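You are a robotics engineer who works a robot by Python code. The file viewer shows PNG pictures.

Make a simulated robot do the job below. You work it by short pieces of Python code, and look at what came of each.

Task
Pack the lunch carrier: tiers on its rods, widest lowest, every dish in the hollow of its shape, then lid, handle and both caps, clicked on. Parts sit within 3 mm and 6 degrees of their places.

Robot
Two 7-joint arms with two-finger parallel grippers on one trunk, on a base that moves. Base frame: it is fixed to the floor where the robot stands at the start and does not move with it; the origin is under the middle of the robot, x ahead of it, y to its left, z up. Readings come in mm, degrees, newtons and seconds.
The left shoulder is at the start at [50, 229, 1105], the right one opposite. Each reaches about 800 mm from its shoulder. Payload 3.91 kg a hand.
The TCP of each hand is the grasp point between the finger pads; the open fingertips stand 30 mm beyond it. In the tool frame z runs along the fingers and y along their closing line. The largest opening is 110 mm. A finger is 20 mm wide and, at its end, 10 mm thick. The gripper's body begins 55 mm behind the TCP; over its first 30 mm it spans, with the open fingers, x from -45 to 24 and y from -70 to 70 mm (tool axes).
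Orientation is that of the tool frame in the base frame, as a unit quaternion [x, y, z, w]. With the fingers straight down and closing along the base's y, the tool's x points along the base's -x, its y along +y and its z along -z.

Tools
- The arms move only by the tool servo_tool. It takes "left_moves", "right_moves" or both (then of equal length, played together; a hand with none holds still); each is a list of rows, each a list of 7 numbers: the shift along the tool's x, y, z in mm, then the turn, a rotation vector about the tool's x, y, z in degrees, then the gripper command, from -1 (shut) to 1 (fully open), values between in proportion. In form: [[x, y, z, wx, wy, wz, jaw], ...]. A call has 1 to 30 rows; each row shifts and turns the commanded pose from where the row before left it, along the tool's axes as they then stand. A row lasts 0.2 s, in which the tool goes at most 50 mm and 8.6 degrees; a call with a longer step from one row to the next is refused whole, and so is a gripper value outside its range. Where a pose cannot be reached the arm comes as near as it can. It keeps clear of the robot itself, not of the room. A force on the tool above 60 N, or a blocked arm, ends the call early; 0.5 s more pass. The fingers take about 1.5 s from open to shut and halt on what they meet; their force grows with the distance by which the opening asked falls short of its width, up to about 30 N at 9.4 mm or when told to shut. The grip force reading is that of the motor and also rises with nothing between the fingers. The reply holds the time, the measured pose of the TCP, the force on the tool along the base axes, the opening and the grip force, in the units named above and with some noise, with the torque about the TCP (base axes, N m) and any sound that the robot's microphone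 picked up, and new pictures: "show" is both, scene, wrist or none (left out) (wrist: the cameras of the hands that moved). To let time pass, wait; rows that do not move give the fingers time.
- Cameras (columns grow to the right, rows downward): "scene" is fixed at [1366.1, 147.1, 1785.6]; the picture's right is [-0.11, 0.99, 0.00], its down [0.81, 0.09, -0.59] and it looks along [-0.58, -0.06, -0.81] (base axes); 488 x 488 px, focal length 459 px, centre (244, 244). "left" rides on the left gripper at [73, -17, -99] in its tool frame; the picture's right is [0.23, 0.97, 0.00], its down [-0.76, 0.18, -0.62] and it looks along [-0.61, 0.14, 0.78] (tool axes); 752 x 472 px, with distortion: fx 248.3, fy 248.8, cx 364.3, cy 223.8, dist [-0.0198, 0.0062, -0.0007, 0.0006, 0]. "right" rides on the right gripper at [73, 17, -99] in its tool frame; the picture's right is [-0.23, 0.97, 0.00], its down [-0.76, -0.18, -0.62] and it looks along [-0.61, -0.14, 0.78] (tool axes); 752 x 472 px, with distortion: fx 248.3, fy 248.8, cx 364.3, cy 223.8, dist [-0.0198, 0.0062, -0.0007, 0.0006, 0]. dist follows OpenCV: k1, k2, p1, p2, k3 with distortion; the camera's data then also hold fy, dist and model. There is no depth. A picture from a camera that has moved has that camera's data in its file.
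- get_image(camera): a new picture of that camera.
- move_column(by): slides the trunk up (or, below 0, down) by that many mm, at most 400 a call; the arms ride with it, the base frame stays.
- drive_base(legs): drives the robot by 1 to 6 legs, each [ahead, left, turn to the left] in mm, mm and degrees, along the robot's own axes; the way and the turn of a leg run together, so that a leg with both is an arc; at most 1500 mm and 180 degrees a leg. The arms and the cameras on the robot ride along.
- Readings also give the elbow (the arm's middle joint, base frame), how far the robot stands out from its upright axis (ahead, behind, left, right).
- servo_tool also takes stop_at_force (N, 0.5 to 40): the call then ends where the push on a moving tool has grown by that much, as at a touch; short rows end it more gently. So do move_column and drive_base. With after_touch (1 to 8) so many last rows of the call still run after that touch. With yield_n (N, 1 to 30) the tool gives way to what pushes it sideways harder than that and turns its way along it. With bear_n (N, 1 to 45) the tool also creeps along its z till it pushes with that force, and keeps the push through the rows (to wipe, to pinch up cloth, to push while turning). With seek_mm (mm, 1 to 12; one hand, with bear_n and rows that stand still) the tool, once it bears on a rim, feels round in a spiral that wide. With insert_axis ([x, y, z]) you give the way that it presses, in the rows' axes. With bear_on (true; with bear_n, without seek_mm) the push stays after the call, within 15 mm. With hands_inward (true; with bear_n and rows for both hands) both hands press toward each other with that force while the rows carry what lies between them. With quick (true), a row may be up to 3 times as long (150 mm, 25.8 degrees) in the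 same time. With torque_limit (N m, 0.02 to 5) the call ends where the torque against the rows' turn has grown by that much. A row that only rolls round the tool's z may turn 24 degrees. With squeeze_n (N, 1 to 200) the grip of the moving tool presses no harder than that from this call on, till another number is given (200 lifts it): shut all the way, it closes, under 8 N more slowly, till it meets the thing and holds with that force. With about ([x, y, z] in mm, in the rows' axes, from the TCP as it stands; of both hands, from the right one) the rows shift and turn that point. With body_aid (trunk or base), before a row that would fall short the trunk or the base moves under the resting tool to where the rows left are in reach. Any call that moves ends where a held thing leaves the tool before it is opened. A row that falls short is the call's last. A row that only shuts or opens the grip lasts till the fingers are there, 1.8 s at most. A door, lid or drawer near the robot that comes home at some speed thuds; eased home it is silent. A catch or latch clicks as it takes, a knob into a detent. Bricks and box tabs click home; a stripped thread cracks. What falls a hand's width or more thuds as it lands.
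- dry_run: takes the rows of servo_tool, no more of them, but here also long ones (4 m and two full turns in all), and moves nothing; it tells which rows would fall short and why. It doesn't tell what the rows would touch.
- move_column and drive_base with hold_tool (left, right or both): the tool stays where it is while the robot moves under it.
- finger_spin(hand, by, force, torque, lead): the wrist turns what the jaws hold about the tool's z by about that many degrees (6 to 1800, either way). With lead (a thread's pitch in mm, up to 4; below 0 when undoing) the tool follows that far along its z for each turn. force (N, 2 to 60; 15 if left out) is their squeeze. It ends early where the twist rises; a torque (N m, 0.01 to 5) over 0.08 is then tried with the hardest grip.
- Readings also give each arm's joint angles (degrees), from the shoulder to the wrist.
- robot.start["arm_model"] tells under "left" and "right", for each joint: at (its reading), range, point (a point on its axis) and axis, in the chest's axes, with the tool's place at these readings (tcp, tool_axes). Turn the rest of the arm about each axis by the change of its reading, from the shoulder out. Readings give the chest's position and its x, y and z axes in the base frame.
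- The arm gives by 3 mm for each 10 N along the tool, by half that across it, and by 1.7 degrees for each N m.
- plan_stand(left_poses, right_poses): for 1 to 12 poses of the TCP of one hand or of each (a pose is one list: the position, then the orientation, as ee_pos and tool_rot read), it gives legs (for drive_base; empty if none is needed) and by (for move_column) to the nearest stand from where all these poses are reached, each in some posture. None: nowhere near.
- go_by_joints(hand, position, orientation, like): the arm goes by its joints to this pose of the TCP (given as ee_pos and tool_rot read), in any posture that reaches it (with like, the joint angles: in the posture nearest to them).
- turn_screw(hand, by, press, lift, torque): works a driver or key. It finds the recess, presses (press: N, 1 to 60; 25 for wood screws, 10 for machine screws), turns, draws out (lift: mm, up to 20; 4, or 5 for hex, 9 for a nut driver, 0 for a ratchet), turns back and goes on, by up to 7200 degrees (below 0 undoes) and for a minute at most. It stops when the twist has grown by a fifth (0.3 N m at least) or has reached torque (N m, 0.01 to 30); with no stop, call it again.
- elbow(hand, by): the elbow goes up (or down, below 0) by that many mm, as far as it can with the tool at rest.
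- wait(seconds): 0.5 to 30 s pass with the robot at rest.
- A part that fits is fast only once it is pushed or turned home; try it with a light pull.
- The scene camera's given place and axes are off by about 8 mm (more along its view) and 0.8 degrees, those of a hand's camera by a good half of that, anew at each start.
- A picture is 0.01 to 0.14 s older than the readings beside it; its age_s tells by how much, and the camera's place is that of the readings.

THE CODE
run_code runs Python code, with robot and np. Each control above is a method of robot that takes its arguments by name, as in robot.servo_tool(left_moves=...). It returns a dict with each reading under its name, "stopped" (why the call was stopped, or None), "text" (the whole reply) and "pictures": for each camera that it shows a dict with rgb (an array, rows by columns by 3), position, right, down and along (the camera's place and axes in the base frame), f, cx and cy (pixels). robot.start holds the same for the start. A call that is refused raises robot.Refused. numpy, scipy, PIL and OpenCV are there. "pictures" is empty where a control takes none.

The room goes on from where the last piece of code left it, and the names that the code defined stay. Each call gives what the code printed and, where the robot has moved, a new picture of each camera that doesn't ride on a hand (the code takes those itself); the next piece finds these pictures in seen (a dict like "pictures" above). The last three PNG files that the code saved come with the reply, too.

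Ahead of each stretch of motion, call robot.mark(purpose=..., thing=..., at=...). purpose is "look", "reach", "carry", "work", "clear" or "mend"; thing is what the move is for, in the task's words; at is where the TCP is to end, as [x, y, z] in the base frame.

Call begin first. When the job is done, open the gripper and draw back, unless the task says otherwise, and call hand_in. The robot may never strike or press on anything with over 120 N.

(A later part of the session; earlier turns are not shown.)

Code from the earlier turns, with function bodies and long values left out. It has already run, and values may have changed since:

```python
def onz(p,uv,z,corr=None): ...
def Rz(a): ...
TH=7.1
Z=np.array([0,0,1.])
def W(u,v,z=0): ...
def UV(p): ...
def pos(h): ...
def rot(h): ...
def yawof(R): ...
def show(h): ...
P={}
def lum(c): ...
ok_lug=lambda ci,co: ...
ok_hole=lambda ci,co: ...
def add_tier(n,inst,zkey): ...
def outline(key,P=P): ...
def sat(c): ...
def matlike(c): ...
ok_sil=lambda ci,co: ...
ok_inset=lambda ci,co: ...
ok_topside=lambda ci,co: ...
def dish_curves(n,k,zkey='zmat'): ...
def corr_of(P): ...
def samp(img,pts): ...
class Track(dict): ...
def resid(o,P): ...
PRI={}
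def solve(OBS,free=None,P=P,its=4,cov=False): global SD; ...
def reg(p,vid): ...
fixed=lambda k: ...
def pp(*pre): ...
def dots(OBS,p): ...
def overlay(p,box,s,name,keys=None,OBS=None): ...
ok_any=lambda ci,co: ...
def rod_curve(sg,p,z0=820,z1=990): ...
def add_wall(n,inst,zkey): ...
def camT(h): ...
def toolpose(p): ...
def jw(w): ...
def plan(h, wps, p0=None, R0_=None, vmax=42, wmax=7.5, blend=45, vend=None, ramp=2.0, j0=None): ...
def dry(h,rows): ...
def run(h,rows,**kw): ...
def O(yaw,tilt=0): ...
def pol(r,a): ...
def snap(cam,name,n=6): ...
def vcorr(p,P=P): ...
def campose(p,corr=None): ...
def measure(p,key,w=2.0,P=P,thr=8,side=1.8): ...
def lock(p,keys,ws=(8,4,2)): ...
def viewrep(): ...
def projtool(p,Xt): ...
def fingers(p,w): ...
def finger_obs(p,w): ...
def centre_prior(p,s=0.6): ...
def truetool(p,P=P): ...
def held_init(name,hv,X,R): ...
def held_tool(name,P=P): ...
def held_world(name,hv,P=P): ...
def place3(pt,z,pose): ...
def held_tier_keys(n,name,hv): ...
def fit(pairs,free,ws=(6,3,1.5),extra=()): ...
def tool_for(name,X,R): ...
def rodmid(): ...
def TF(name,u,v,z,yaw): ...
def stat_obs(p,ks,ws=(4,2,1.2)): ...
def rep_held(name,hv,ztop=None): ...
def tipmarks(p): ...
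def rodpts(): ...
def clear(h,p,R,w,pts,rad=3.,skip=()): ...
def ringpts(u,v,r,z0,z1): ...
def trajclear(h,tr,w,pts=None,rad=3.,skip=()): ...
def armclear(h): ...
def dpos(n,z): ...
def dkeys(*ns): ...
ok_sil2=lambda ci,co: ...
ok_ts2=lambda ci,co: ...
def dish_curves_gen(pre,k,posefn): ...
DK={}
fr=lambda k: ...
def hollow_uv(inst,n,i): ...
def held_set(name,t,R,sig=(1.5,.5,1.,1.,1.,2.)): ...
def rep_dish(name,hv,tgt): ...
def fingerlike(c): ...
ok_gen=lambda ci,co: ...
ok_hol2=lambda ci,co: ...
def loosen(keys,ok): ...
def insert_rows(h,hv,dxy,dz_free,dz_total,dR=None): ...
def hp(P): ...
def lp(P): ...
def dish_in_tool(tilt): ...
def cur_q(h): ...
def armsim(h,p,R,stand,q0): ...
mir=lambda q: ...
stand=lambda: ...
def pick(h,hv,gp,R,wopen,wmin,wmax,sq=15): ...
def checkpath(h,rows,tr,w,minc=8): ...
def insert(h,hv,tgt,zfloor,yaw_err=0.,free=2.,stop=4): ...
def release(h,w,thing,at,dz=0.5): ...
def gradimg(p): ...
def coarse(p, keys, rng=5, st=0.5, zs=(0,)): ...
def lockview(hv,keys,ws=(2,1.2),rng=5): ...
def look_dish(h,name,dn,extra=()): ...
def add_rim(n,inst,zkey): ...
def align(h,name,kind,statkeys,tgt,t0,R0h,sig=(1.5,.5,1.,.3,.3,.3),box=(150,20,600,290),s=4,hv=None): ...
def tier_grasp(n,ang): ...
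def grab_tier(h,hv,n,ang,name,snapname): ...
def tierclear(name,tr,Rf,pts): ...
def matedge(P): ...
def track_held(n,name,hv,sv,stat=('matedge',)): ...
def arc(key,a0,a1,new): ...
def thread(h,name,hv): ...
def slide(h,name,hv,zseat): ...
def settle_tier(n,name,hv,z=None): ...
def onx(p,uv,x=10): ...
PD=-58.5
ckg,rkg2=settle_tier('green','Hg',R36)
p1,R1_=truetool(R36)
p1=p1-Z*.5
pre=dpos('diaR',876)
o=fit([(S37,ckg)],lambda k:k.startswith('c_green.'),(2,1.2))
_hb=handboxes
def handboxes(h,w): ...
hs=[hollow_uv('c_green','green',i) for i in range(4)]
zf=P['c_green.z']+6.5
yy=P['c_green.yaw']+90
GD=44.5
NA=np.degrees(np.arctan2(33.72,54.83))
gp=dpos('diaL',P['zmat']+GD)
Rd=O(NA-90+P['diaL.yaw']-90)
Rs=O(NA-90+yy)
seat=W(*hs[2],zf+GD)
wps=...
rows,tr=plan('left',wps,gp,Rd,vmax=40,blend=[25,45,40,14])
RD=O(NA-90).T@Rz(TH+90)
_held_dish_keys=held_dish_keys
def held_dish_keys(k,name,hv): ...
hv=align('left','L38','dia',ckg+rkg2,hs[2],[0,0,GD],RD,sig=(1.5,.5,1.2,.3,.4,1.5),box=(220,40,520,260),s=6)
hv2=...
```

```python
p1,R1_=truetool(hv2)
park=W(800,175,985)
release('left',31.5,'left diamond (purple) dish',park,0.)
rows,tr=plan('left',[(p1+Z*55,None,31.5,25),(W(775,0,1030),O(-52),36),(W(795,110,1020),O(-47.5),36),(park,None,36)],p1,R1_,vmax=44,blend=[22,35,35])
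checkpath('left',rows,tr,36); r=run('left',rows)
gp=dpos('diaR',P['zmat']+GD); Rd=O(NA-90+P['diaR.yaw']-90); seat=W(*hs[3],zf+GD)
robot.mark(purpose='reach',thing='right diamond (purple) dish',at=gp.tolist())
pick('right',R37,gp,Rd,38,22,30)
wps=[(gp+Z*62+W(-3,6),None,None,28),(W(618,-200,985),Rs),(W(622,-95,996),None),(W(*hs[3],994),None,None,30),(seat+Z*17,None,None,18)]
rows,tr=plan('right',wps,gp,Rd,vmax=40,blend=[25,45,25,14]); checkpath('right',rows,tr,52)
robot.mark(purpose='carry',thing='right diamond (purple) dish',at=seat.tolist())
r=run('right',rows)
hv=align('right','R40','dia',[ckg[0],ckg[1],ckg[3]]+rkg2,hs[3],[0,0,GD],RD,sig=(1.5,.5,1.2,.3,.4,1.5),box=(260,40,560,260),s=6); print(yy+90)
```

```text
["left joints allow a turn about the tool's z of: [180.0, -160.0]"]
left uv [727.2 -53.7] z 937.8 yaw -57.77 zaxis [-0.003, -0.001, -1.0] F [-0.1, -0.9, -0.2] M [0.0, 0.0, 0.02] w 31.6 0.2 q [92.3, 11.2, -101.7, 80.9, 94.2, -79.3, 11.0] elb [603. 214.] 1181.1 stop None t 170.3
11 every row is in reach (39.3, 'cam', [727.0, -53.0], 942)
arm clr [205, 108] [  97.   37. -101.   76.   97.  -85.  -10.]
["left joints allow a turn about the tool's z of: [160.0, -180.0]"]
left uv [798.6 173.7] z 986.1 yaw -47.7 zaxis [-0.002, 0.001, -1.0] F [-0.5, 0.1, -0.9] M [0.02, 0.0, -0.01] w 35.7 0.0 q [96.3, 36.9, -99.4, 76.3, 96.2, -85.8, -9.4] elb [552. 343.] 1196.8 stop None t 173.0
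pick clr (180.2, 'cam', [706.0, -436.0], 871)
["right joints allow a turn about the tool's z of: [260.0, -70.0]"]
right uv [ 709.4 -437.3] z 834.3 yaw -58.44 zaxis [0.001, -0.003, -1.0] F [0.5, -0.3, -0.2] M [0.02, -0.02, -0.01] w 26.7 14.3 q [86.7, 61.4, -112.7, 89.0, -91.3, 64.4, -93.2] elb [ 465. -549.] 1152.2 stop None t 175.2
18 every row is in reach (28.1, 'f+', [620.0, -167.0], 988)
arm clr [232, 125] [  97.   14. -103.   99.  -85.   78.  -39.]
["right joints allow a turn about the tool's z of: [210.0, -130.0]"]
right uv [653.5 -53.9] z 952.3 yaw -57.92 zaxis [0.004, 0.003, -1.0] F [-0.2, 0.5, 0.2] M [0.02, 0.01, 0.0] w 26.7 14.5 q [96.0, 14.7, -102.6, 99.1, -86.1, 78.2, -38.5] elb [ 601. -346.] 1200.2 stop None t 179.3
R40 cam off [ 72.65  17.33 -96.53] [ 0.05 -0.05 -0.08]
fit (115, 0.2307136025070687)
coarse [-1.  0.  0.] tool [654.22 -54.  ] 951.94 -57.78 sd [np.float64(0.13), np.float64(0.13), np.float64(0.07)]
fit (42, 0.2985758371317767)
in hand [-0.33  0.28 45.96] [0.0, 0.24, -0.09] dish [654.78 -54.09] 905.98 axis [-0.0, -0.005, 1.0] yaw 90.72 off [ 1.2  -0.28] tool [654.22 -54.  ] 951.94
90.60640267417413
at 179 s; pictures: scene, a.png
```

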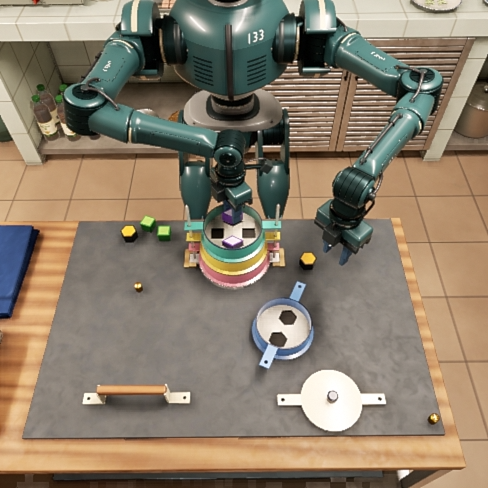

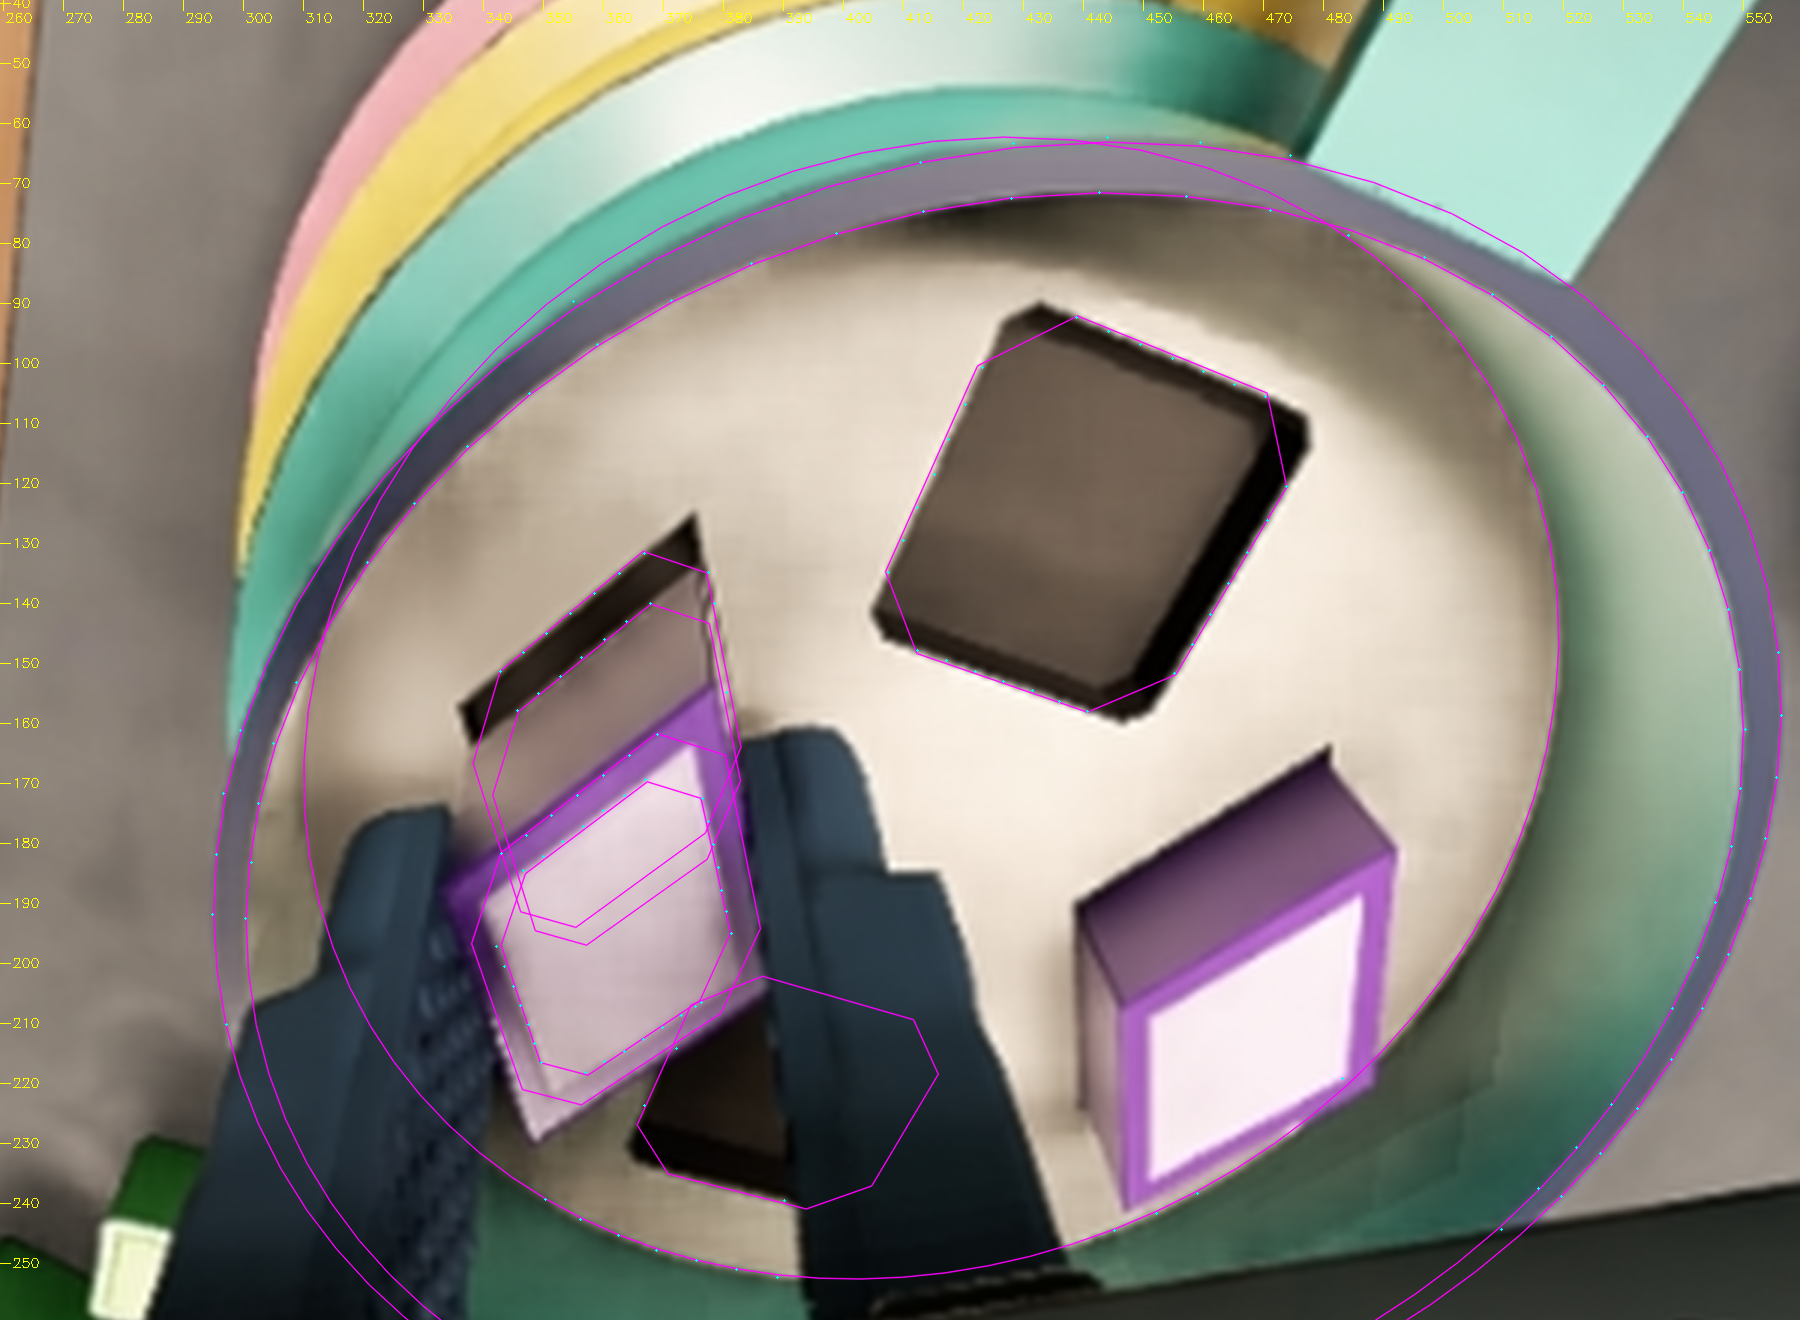

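```python
P['Hd.q1']*=0.3
left=insert('right',hv,hs[3],zf,free=2)
hv2=snap('right','R41'); o=lockview(hv2,[ckg[1]]+rkg2); rep_dish('Hd',hv2,hs[3]); overlay(hv2,(260,40,560,260),4,'b.png',ckg+rkg2,o)
assert held_world('Hd',hv2)[0][2]-zf<4
p1,R1_=truetool(hv2)
release('right',31.5,'right diamond (purple) dish',p1+Z*55,0.)
pre=dpos('g2',876); Rc_=O(-90+P['g2.yaw'])
rows,tr=plan('right',[(p1+Z*55,None,31.5,25),(W(606,-125,990),O(-72),48),(W(606,-232,965),Rc_,48),(pre+Z*24,None,48),(pre,None,48,22)],p1,R1_,vmax=44,blend=[22,40,35,12])
checkpath('right',rows,tr,48)
robot.mark(purpose='reach',thing='first cube (green) dish',at=dpos('g2',832).tolist())
r=run('right',rows)
hv,o=look_dish('right','R42','g2',DK['g1']); o=fit([(hv,DK['g2']+DK['g1'])],lambda k:k.startswith(('R42.d','g2.yaw','g1.yaw')),(2,1.2)); pp('g1','g2'); overlay(hv,(250,90,480,250),6,'a.png',DK['g2']+DK['g1'],o)
```

```text
corr [-1.03  0.43] down 17.71685703576145
["right joints allow a turn about the tool's z of: [210.0, -130.0]", "stopped in row 8 (right hand): the force on the tool changed by as much as was asked; the commanded pose now lies on the row's line, as far along as the tool got"]
right uv [652.6 -55.6] z 936.3 yaw -57.92 zaxis [0.001, 0.002, -1.0] F [-0.6, 0.2, 0.5] M [-0.04, -0.02, 0.01] w 26.7 13.1 q [94.5, 14.5, -103.7, 98.8, -87.7, 76.9, -38.2] elb [ 599. -344.] 1192.5 stop stopped in row 8 (right hand): the force on the tool changed by as much as was asked; the commanded pose now lies on the row's line, as far along as the tool got t 181.7
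went 16.0 left to floor 0.2
R41 cam off [ 75.54  18.71 -96.6 ] [ 0.03 -0.17  0.01]
fit (93, 0.21932637168667207)
coarse [-0.5 -1.5 -1. ] tool [653.47 -53.62] 936.64 -57.88 sd [np.float64(0.12), np.float64(0.11), np.float64(0.07)]
in hand [-0.33  0.08 45.96] [0.0, 0.24, -0.09] dish [653.81 -53.89] 890.68 axis [0.001, -0.003, 1.0] yaw 90.61 off [ 0.24 -0.07] tool [653.47 -53.62] 936.64
["right joints allow a turn about the tool's z of: [210.0, -130.0]"]
right uv [652.6 -55.6] z 936.3 yaw -57.92 zaxis [0.001, 0.002, -1.0] F [0.0, 0.1, 0.4] M [0.0, 0.0, -0.02] w 31.5 0.0 q [94.5, 14.5, -103.7, 98.9, -87.7, 76.9, -38.2] elb [ 599. -344.] 1192.5 stop None t 182.4
11 every row is in reach (29.5, 'body', [606.0, -169.0], 980)
arm clr [227, 93] [  91.   49. -113.  120. -101.   70.  -16.]
["right joints allow a turn about the tool's z of: [190.0, -150.0]"]
right uv [ 615.4 -244. ] z 874.7 yaw -90.21 zaxis [0.001, 0.001, -1.0] F [-0.4, 0.2, 0.0] M [-0.01, -0.03, -0.02] w 48.6 0.1 q [89.9, 49.1, -112.9, 119.8, -101.9, 70.2, -16.8] elb [ 512. -507.] 1169.1 stop None t 185.1
R42 cam off [ 73.3   16.45 -98.28] [-0.04  0.06 -0.14]
fit (82, 0.27459825188247683)
coarse [ 0.5 -1.5  0. ] tool [ 615.25 -242.15] 875.57 -90.05 sd [np.float64(0.16), np.float64(0.17), np.float64(0.24)]
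fit (82, 0.2606948466502628)
{'g1.u': 580.41, 'g1.v': -290.07, 'g1.yaw': -21.55, 'g2.u': 614.47, 'g2.v': -242.7, 'g2.yaw': -0.12}
at 185 s; pictures: scene, b.png, a.png
```

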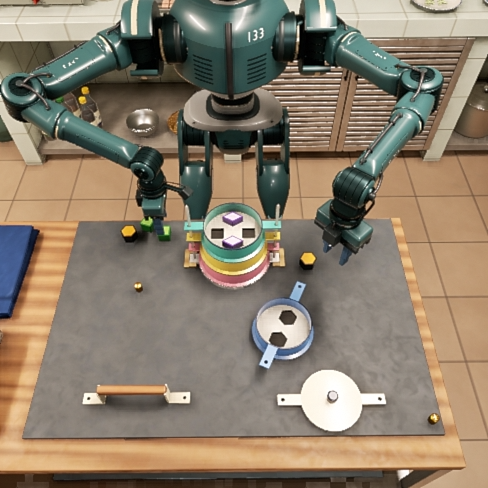

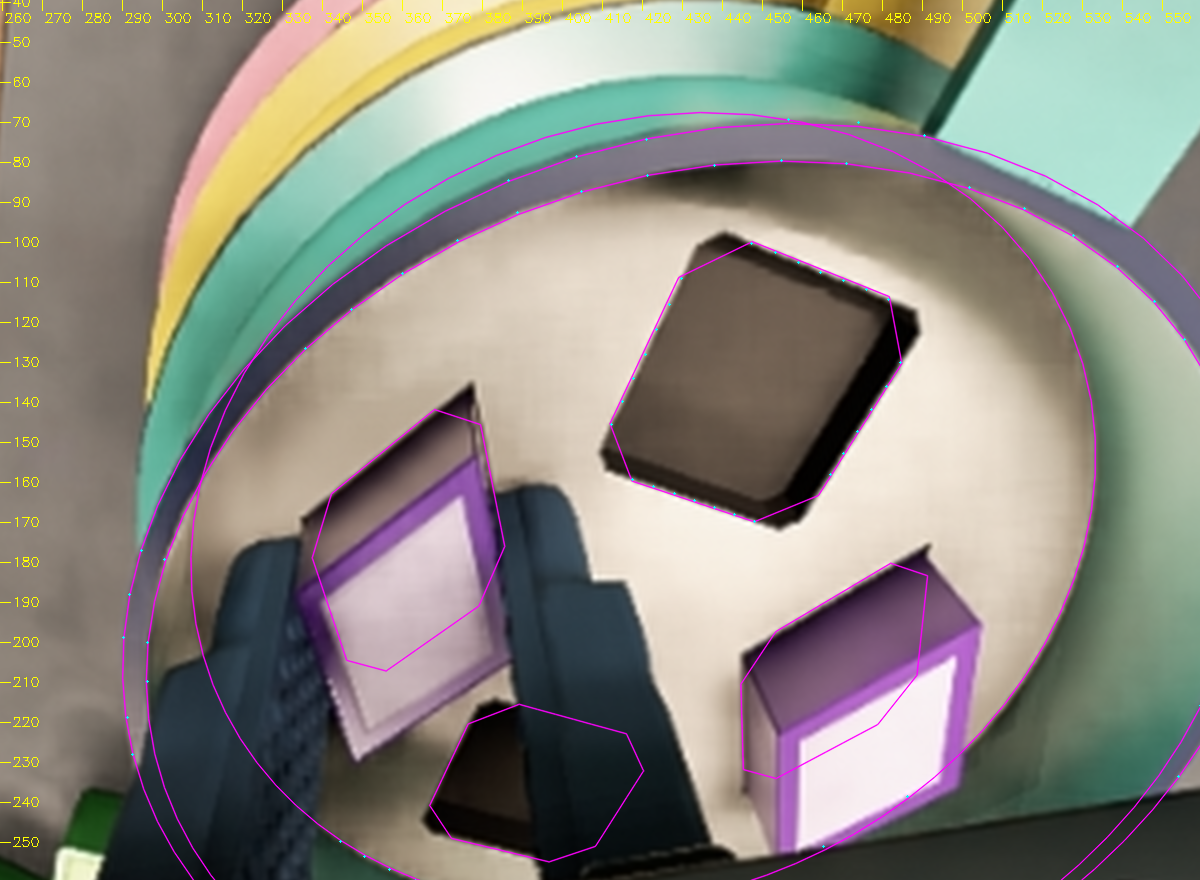

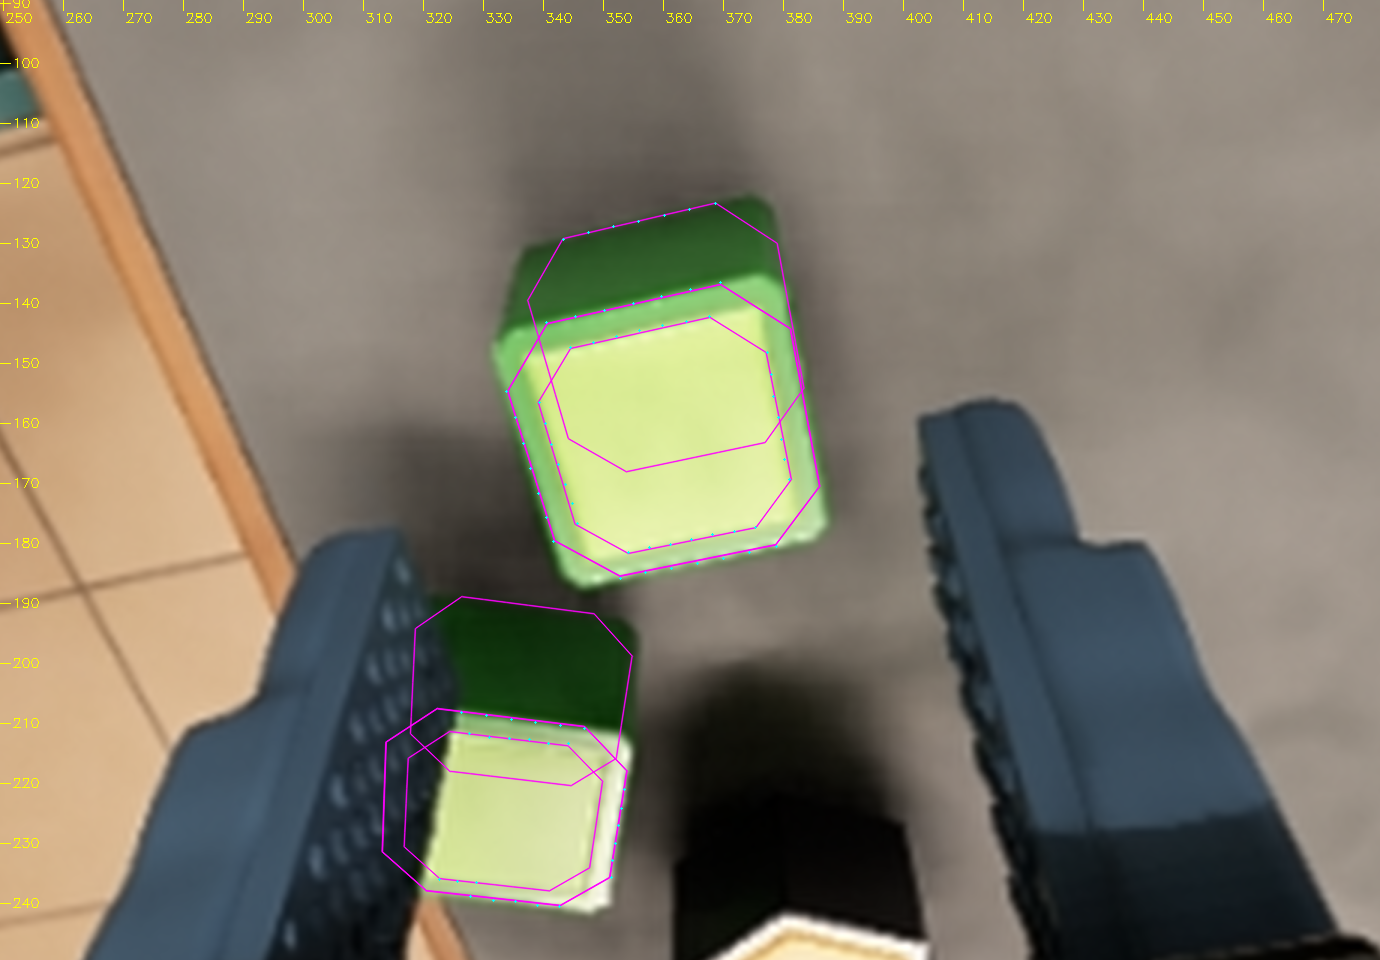

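```python
gp=dpos('g2',P['zmat']+43.5); Rc_=O(-90+P['g2.yaw']); Rs=O(-90+yy); seat=W(*hs[1],zf+43.5)
print(clear('right',seat,Rs,40,ringpts(P['c_green.u'],P['c_green.v'],68.7,zf+10,zf+42.2),0),clear('right',seat,Rs,40,rodpts()))
pick('right',R42,gp,Rc_,43,28,34)
wps=[(gp+Z*66+W(-2,2),None,None,28),(W(600,-180,985),Rs),(W(630,-60,996),None),(W(*hs[1],994),None,None,30),(seat+Z*17,None,None,18)]
rows,tr=plan('right',wps,gp,Rc_,vmax=40,blend=[25,45,35,14]); checkpath('right',rows,tr,32)
robot.mark(purpose='carry',thing='first cube (green) dish',at=seat.tolist())
r=run('right',rows)
RC=O(-90).T@Rz(TH)
hv=align('right','R43','cube',[ckg[0],ckg[1]]+rkg2,hs[1],[0,0,43.5],RC,sig=(1.5,.5,1.5,.3,.4,1.5),box=(220,60,520,280),s=6); print(yy)
```

```text
(9.6, 'f+') (18.3, 'cam')
pick clr (38.1, 'cam', [615.0, -242.0], 872)
["right joints allow a turn about the tool's z of: [190.0, -160.0]"]
right uv [ 613.9 -243.6] z 831.9 yaw -90.53 zaxis [0.0, 0.0, -1.0] F [-0.2, -0.5, 0.0] M [0.04, 0.02, -0.02] w 31.3 13.5 q [84.3, 47.2, -114.8, 116.4, -107.4, 66.3, -15.4] elb [ 519. -500.] 1147.0 stop None t 187.2
15 every row is in reach (22.4, 'body', [605.0, -206.0], 948)
arm clr [197, 80] [  94.    6. -101.   84.  -85.   79.  -13.]
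["right joints allow a turn about the tool's z of: [210.0, -150.0]"]
right uv [689.5 -16.2] z 949.7 yaw -89.72 zaxis [-0.003, -0.003, -1.0] F [-0.2, 0.8, -1.0] M [-0.01, 0.0, -0.05] w 31.3 13.5 q [93.5, 6.5, -100.6, 84.2, -85.3, 80.4, -13.0] elb [ 604. -298.] 1188.8 stop None t 190.5
R43 cam off [ 73.78  18.17 -97.55] [-0.01 -0.04  0.04]
fit (72, 0.223158724423545)
coarse [-1.5 -1.   0. ] tool [691.32 -15.15] 949.27 -89.74 sd [np.float64(0.15), np.float64(0.13), np.float64(0.09)]
fit (46, 0.28458807579207496)
in hand [-0.3   0.26 42.42] [-0.08, 0.12, -0.36] dish [691.47 -15.58] 906.85 axis [0.001, 0.001, 1.0] yaw 0.63 off [ 1.35 -0.07] tool [691.32 -15.15] 949.27
0.6064026741741344
at 191 s; pictures: scene, a.png
```

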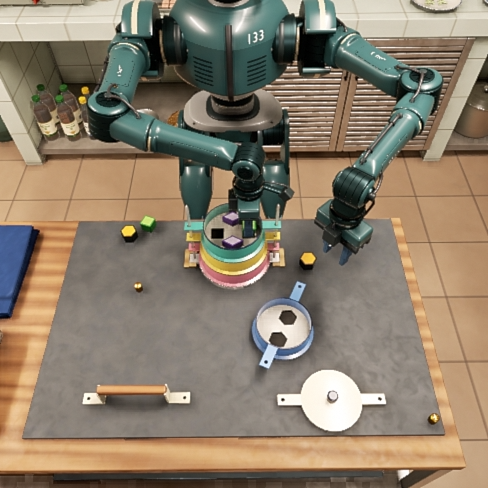

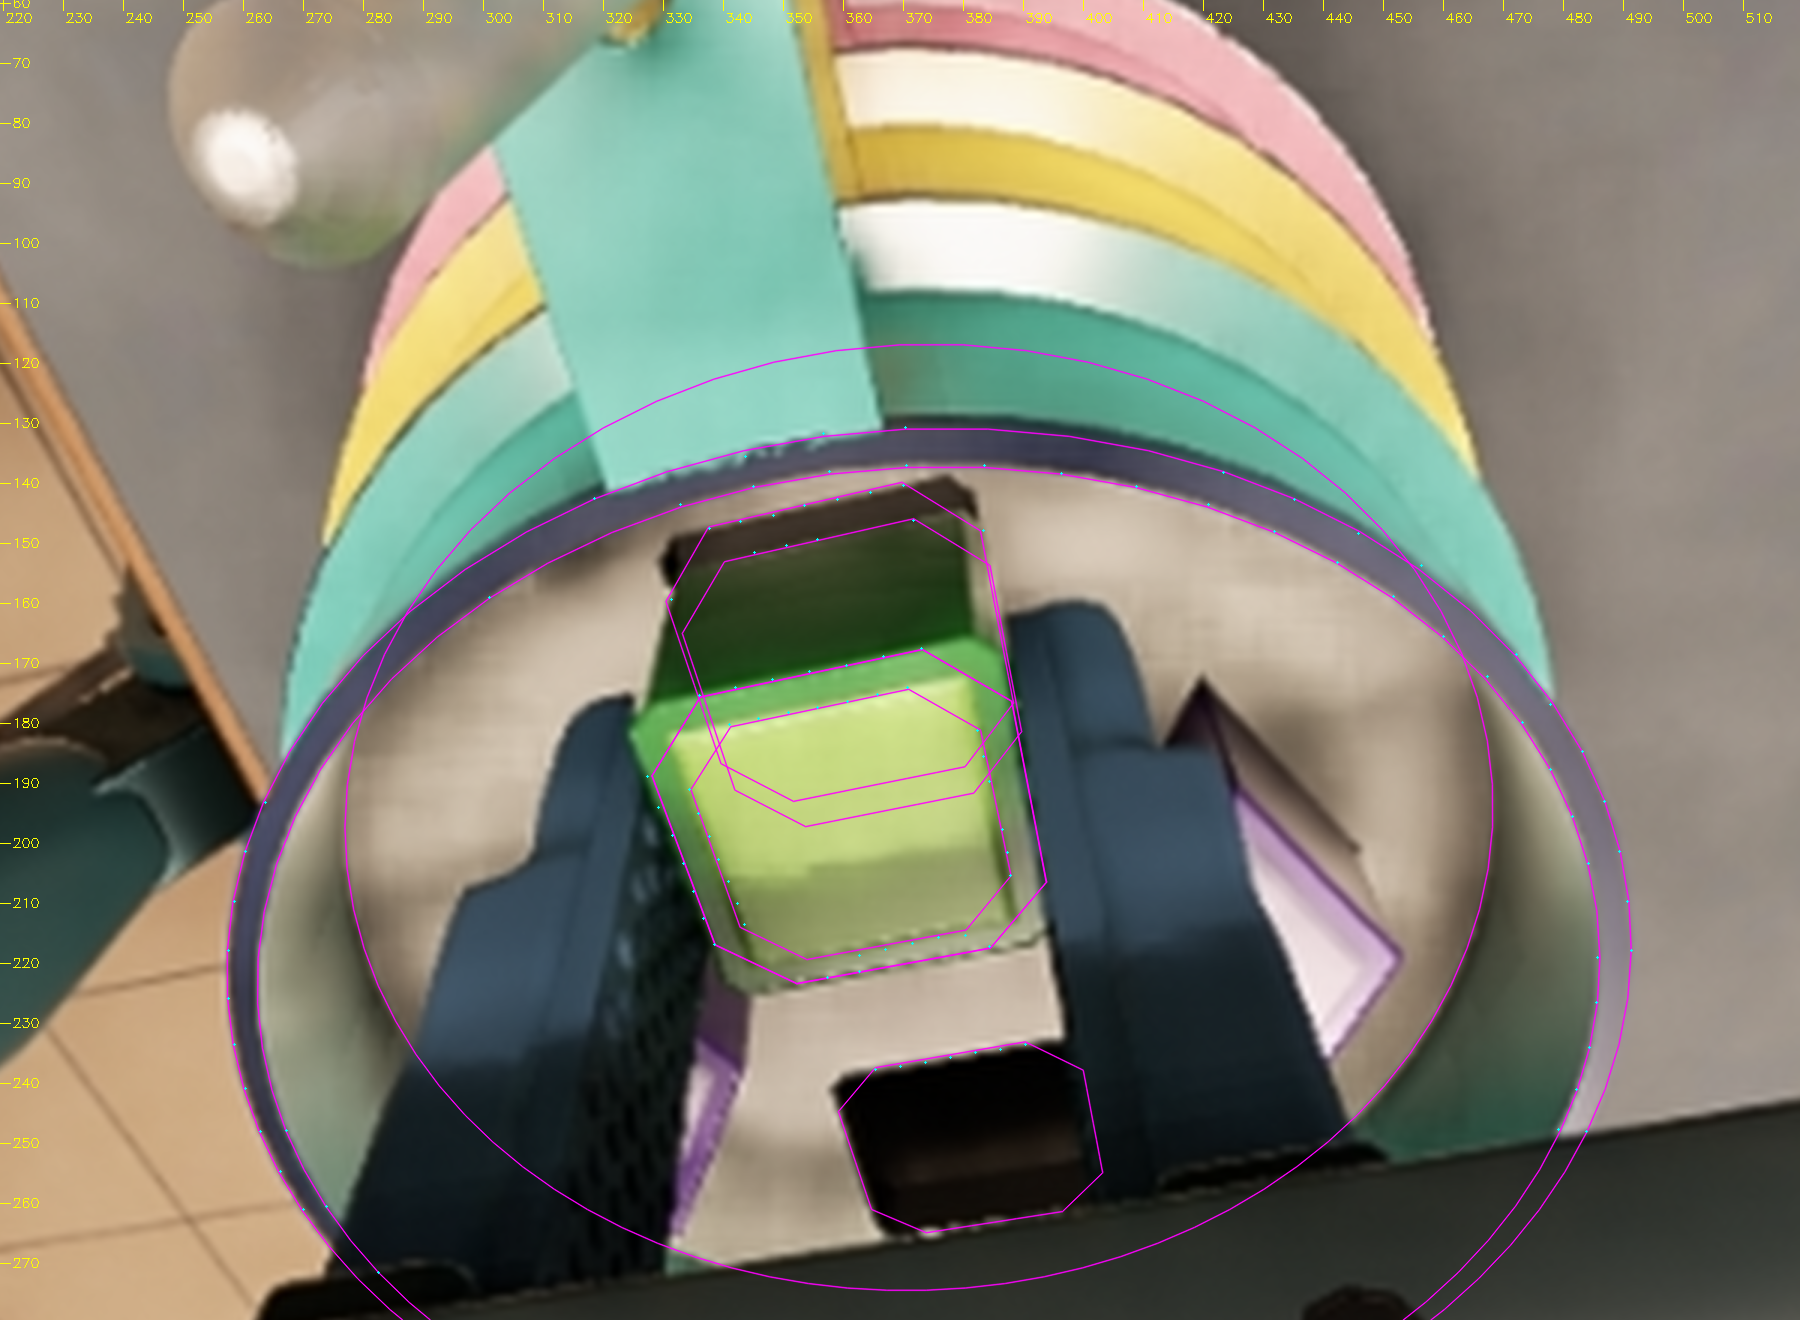

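```python
import inspect
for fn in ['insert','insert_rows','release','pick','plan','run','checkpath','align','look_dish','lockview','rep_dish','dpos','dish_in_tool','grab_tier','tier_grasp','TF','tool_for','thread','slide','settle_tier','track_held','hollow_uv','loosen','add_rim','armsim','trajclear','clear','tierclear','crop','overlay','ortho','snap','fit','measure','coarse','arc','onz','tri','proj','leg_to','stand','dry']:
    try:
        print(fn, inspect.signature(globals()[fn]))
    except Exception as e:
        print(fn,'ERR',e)
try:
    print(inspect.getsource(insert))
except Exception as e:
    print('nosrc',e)
print(hs, zf)
print(UV(pos('right')),pos('right')[2],yawof(rot('right')),jw('right') if callable(jw) else None)
```

```text
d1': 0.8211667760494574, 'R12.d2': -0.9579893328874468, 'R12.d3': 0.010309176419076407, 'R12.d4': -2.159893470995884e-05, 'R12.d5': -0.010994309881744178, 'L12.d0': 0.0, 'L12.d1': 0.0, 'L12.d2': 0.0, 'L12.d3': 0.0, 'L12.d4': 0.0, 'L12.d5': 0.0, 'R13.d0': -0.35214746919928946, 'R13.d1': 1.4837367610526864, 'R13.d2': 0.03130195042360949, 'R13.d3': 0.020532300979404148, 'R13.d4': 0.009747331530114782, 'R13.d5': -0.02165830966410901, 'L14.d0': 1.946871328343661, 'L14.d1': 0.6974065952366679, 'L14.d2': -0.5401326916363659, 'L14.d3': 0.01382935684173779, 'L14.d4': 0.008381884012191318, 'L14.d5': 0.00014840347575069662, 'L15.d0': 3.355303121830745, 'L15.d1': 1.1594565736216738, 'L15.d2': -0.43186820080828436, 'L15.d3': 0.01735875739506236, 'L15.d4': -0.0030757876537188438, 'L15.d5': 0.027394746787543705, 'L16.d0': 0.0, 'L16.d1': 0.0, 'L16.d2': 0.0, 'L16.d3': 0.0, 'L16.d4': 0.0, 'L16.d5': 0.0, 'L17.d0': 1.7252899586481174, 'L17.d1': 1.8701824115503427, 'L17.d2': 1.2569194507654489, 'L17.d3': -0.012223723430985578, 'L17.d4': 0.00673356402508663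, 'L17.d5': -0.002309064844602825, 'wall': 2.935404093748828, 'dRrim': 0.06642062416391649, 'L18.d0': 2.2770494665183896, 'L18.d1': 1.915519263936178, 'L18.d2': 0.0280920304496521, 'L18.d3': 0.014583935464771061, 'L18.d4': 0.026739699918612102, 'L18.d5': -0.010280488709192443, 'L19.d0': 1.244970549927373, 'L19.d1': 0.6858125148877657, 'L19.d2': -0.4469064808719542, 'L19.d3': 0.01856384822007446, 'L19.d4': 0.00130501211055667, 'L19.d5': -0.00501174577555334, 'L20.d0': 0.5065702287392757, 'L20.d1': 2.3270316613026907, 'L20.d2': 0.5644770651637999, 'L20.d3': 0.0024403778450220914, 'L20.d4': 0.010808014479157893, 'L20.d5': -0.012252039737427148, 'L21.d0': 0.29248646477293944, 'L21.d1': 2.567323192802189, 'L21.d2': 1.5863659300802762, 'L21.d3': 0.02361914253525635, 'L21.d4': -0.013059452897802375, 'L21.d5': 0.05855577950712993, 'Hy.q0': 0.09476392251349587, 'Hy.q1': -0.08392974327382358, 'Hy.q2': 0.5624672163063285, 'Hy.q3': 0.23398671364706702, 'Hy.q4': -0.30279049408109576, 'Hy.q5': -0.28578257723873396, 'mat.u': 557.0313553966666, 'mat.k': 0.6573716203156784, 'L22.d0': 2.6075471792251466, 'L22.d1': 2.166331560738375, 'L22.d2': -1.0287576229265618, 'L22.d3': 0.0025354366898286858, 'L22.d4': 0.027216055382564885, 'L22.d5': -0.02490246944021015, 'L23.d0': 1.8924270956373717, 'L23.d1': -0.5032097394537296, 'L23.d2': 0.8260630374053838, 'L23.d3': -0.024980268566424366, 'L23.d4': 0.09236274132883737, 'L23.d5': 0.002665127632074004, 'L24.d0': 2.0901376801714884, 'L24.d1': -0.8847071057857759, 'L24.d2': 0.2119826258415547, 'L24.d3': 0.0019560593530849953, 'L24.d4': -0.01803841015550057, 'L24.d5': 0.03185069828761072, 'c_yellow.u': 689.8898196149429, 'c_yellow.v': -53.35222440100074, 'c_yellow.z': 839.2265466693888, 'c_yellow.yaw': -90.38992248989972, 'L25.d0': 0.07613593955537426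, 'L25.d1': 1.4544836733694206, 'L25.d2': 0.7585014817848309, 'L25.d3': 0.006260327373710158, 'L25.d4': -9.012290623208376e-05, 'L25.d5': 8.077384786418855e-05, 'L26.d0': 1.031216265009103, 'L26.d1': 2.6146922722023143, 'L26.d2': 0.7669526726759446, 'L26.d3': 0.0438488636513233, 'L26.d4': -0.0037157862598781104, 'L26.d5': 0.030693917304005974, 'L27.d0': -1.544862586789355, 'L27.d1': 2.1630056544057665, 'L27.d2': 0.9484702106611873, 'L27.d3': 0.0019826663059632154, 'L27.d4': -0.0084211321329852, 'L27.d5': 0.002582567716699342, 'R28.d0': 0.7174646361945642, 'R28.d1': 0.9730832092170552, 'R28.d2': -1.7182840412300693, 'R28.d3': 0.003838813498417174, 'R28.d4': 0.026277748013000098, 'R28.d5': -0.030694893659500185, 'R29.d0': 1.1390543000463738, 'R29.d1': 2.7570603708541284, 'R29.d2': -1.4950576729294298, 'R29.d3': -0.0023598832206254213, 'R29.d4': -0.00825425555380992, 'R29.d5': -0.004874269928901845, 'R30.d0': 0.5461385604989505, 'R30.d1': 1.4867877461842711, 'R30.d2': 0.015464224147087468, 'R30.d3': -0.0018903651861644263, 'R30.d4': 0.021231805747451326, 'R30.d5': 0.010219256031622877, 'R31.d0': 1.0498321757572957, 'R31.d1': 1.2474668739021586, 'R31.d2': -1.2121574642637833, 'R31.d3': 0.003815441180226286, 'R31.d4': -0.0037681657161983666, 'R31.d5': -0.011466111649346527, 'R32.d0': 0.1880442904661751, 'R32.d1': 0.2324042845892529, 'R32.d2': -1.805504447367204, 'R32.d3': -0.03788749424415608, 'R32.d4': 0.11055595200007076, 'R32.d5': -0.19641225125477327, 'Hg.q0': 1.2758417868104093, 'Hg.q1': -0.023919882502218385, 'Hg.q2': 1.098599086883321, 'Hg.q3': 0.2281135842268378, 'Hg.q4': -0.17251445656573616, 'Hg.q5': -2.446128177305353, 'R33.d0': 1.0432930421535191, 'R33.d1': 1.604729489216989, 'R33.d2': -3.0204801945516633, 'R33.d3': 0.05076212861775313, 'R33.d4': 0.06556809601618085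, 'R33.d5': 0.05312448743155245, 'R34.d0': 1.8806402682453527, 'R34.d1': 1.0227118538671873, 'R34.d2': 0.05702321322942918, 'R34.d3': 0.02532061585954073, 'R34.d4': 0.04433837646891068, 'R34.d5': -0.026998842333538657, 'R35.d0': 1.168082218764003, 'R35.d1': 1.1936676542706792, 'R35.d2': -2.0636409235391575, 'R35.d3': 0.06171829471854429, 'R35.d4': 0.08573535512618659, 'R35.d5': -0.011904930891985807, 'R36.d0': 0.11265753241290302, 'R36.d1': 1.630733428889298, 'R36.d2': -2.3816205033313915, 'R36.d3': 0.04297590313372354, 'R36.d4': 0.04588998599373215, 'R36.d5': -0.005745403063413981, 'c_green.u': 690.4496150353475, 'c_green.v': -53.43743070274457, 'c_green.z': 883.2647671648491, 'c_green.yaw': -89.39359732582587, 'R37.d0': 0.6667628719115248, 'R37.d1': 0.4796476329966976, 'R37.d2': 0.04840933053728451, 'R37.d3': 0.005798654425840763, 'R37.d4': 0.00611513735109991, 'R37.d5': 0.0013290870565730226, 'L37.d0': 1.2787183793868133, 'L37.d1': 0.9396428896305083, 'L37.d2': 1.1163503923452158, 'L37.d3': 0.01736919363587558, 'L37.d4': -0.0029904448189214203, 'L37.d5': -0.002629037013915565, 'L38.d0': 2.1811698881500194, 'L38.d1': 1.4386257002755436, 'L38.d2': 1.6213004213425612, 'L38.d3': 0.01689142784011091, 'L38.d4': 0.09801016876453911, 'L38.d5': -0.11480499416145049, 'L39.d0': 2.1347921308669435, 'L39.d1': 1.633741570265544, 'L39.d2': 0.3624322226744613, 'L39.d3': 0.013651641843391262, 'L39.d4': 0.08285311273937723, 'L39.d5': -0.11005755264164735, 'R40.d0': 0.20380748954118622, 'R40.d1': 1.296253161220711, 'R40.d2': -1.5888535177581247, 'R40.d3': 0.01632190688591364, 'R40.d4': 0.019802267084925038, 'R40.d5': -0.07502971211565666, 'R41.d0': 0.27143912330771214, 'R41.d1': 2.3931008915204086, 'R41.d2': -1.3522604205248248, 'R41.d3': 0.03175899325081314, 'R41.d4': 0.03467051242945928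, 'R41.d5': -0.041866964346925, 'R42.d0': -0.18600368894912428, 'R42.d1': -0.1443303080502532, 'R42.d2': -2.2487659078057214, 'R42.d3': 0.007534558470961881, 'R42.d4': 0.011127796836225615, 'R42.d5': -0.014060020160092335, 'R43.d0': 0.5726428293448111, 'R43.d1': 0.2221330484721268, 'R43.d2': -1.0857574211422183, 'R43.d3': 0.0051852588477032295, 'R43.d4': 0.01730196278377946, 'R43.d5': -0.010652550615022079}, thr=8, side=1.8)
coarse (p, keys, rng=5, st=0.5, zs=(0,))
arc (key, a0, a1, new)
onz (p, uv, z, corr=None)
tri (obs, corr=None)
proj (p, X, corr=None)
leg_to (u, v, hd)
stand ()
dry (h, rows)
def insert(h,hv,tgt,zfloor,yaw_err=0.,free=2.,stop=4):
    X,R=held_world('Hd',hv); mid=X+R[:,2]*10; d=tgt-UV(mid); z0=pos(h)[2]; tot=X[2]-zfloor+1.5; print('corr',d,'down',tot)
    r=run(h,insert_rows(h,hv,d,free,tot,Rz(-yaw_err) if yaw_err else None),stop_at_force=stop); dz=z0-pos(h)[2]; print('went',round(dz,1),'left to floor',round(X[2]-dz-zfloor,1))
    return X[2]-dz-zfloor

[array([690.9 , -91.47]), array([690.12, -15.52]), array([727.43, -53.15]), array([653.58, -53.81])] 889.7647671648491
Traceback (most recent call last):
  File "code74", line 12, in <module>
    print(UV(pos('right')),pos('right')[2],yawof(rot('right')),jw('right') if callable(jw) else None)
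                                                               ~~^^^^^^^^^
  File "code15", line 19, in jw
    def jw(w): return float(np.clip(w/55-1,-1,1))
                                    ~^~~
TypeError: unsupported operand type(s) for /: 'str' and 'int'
at 191 s; pictures: none, as the robot has not moved
```

```python
show('right')
left=insert('right',hv,hs[1],zf,free=2)
print(left)
hv=snap('right','R44'); lockview(hv,ckg[2:]+rkg2); rep_dish('Hd',hv,hs[1]); overlay(hv,(150,20,600,290),4,'a.png',ckg)
```

```text
right uv [689.5 -16.2] z 949.7 yaw -89.72 zaxis [-0.003, -0.003, -1.0] F [-0.2, 0.8, -1.0] M [-0.01, 0.0, -0.05] w 31.3 13.5 q [93.5, 6.5, -100.6, 84.2, -85.3, 80.4, -13.0] elb [ 604. -298.] 1188.8 stop None t 190.5
corr [-1.36  0.06] down 18.586459355404372
["right joints allow a turn about the tool's z of: [180.0, -160.0]", "stopped in row 8 (right hand): the force on the tool changed by as much as was asked; the commanded pose now lies on the row's line, as far along as the tool got"]
right uv [688.4 -17.6] z 933.7 yaw -89.72 zaxis [-0.003, -0.003, -1.0] F [0.2, -0.9, -0.7] M [0.01, -0.05, -0.02] w 31.3 13.4 q [92.0, 6.3, -101.6, 84.2, -86.7, 79.0, -12.7] elb [ 608. -299.] 1180.7 stop stopped in row 8 (right hand): the force on the tool changed by as much as was asked; the commanded pose now lies on the row's line, as far along as the tool got t 192.9
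went 16.0 left to floor 1.1
1.0864593554043722
R44 cam off [ 74.73  17.09 -96.45] [-0.11  0.08  0.13]
fit (50, 0.1724238136114635)
coarse [-1. -2.  0.] tool [689.94 -15.11] 933.38 -89.84 sd [np.float64(0.14), np.float64(0.12), np.float64(0.08)]
in hand [-0.3   0.26 42.42] [-0.08, 0.12, -0.36] dish [690.16 -15.46] 890.97 axis [-0.0, -0.001, 1.0] yaw 0.53 off [0.04 0.06] tool [689.94 -15.11] 933.38
at 193 s; pictures: scene, a.png
```

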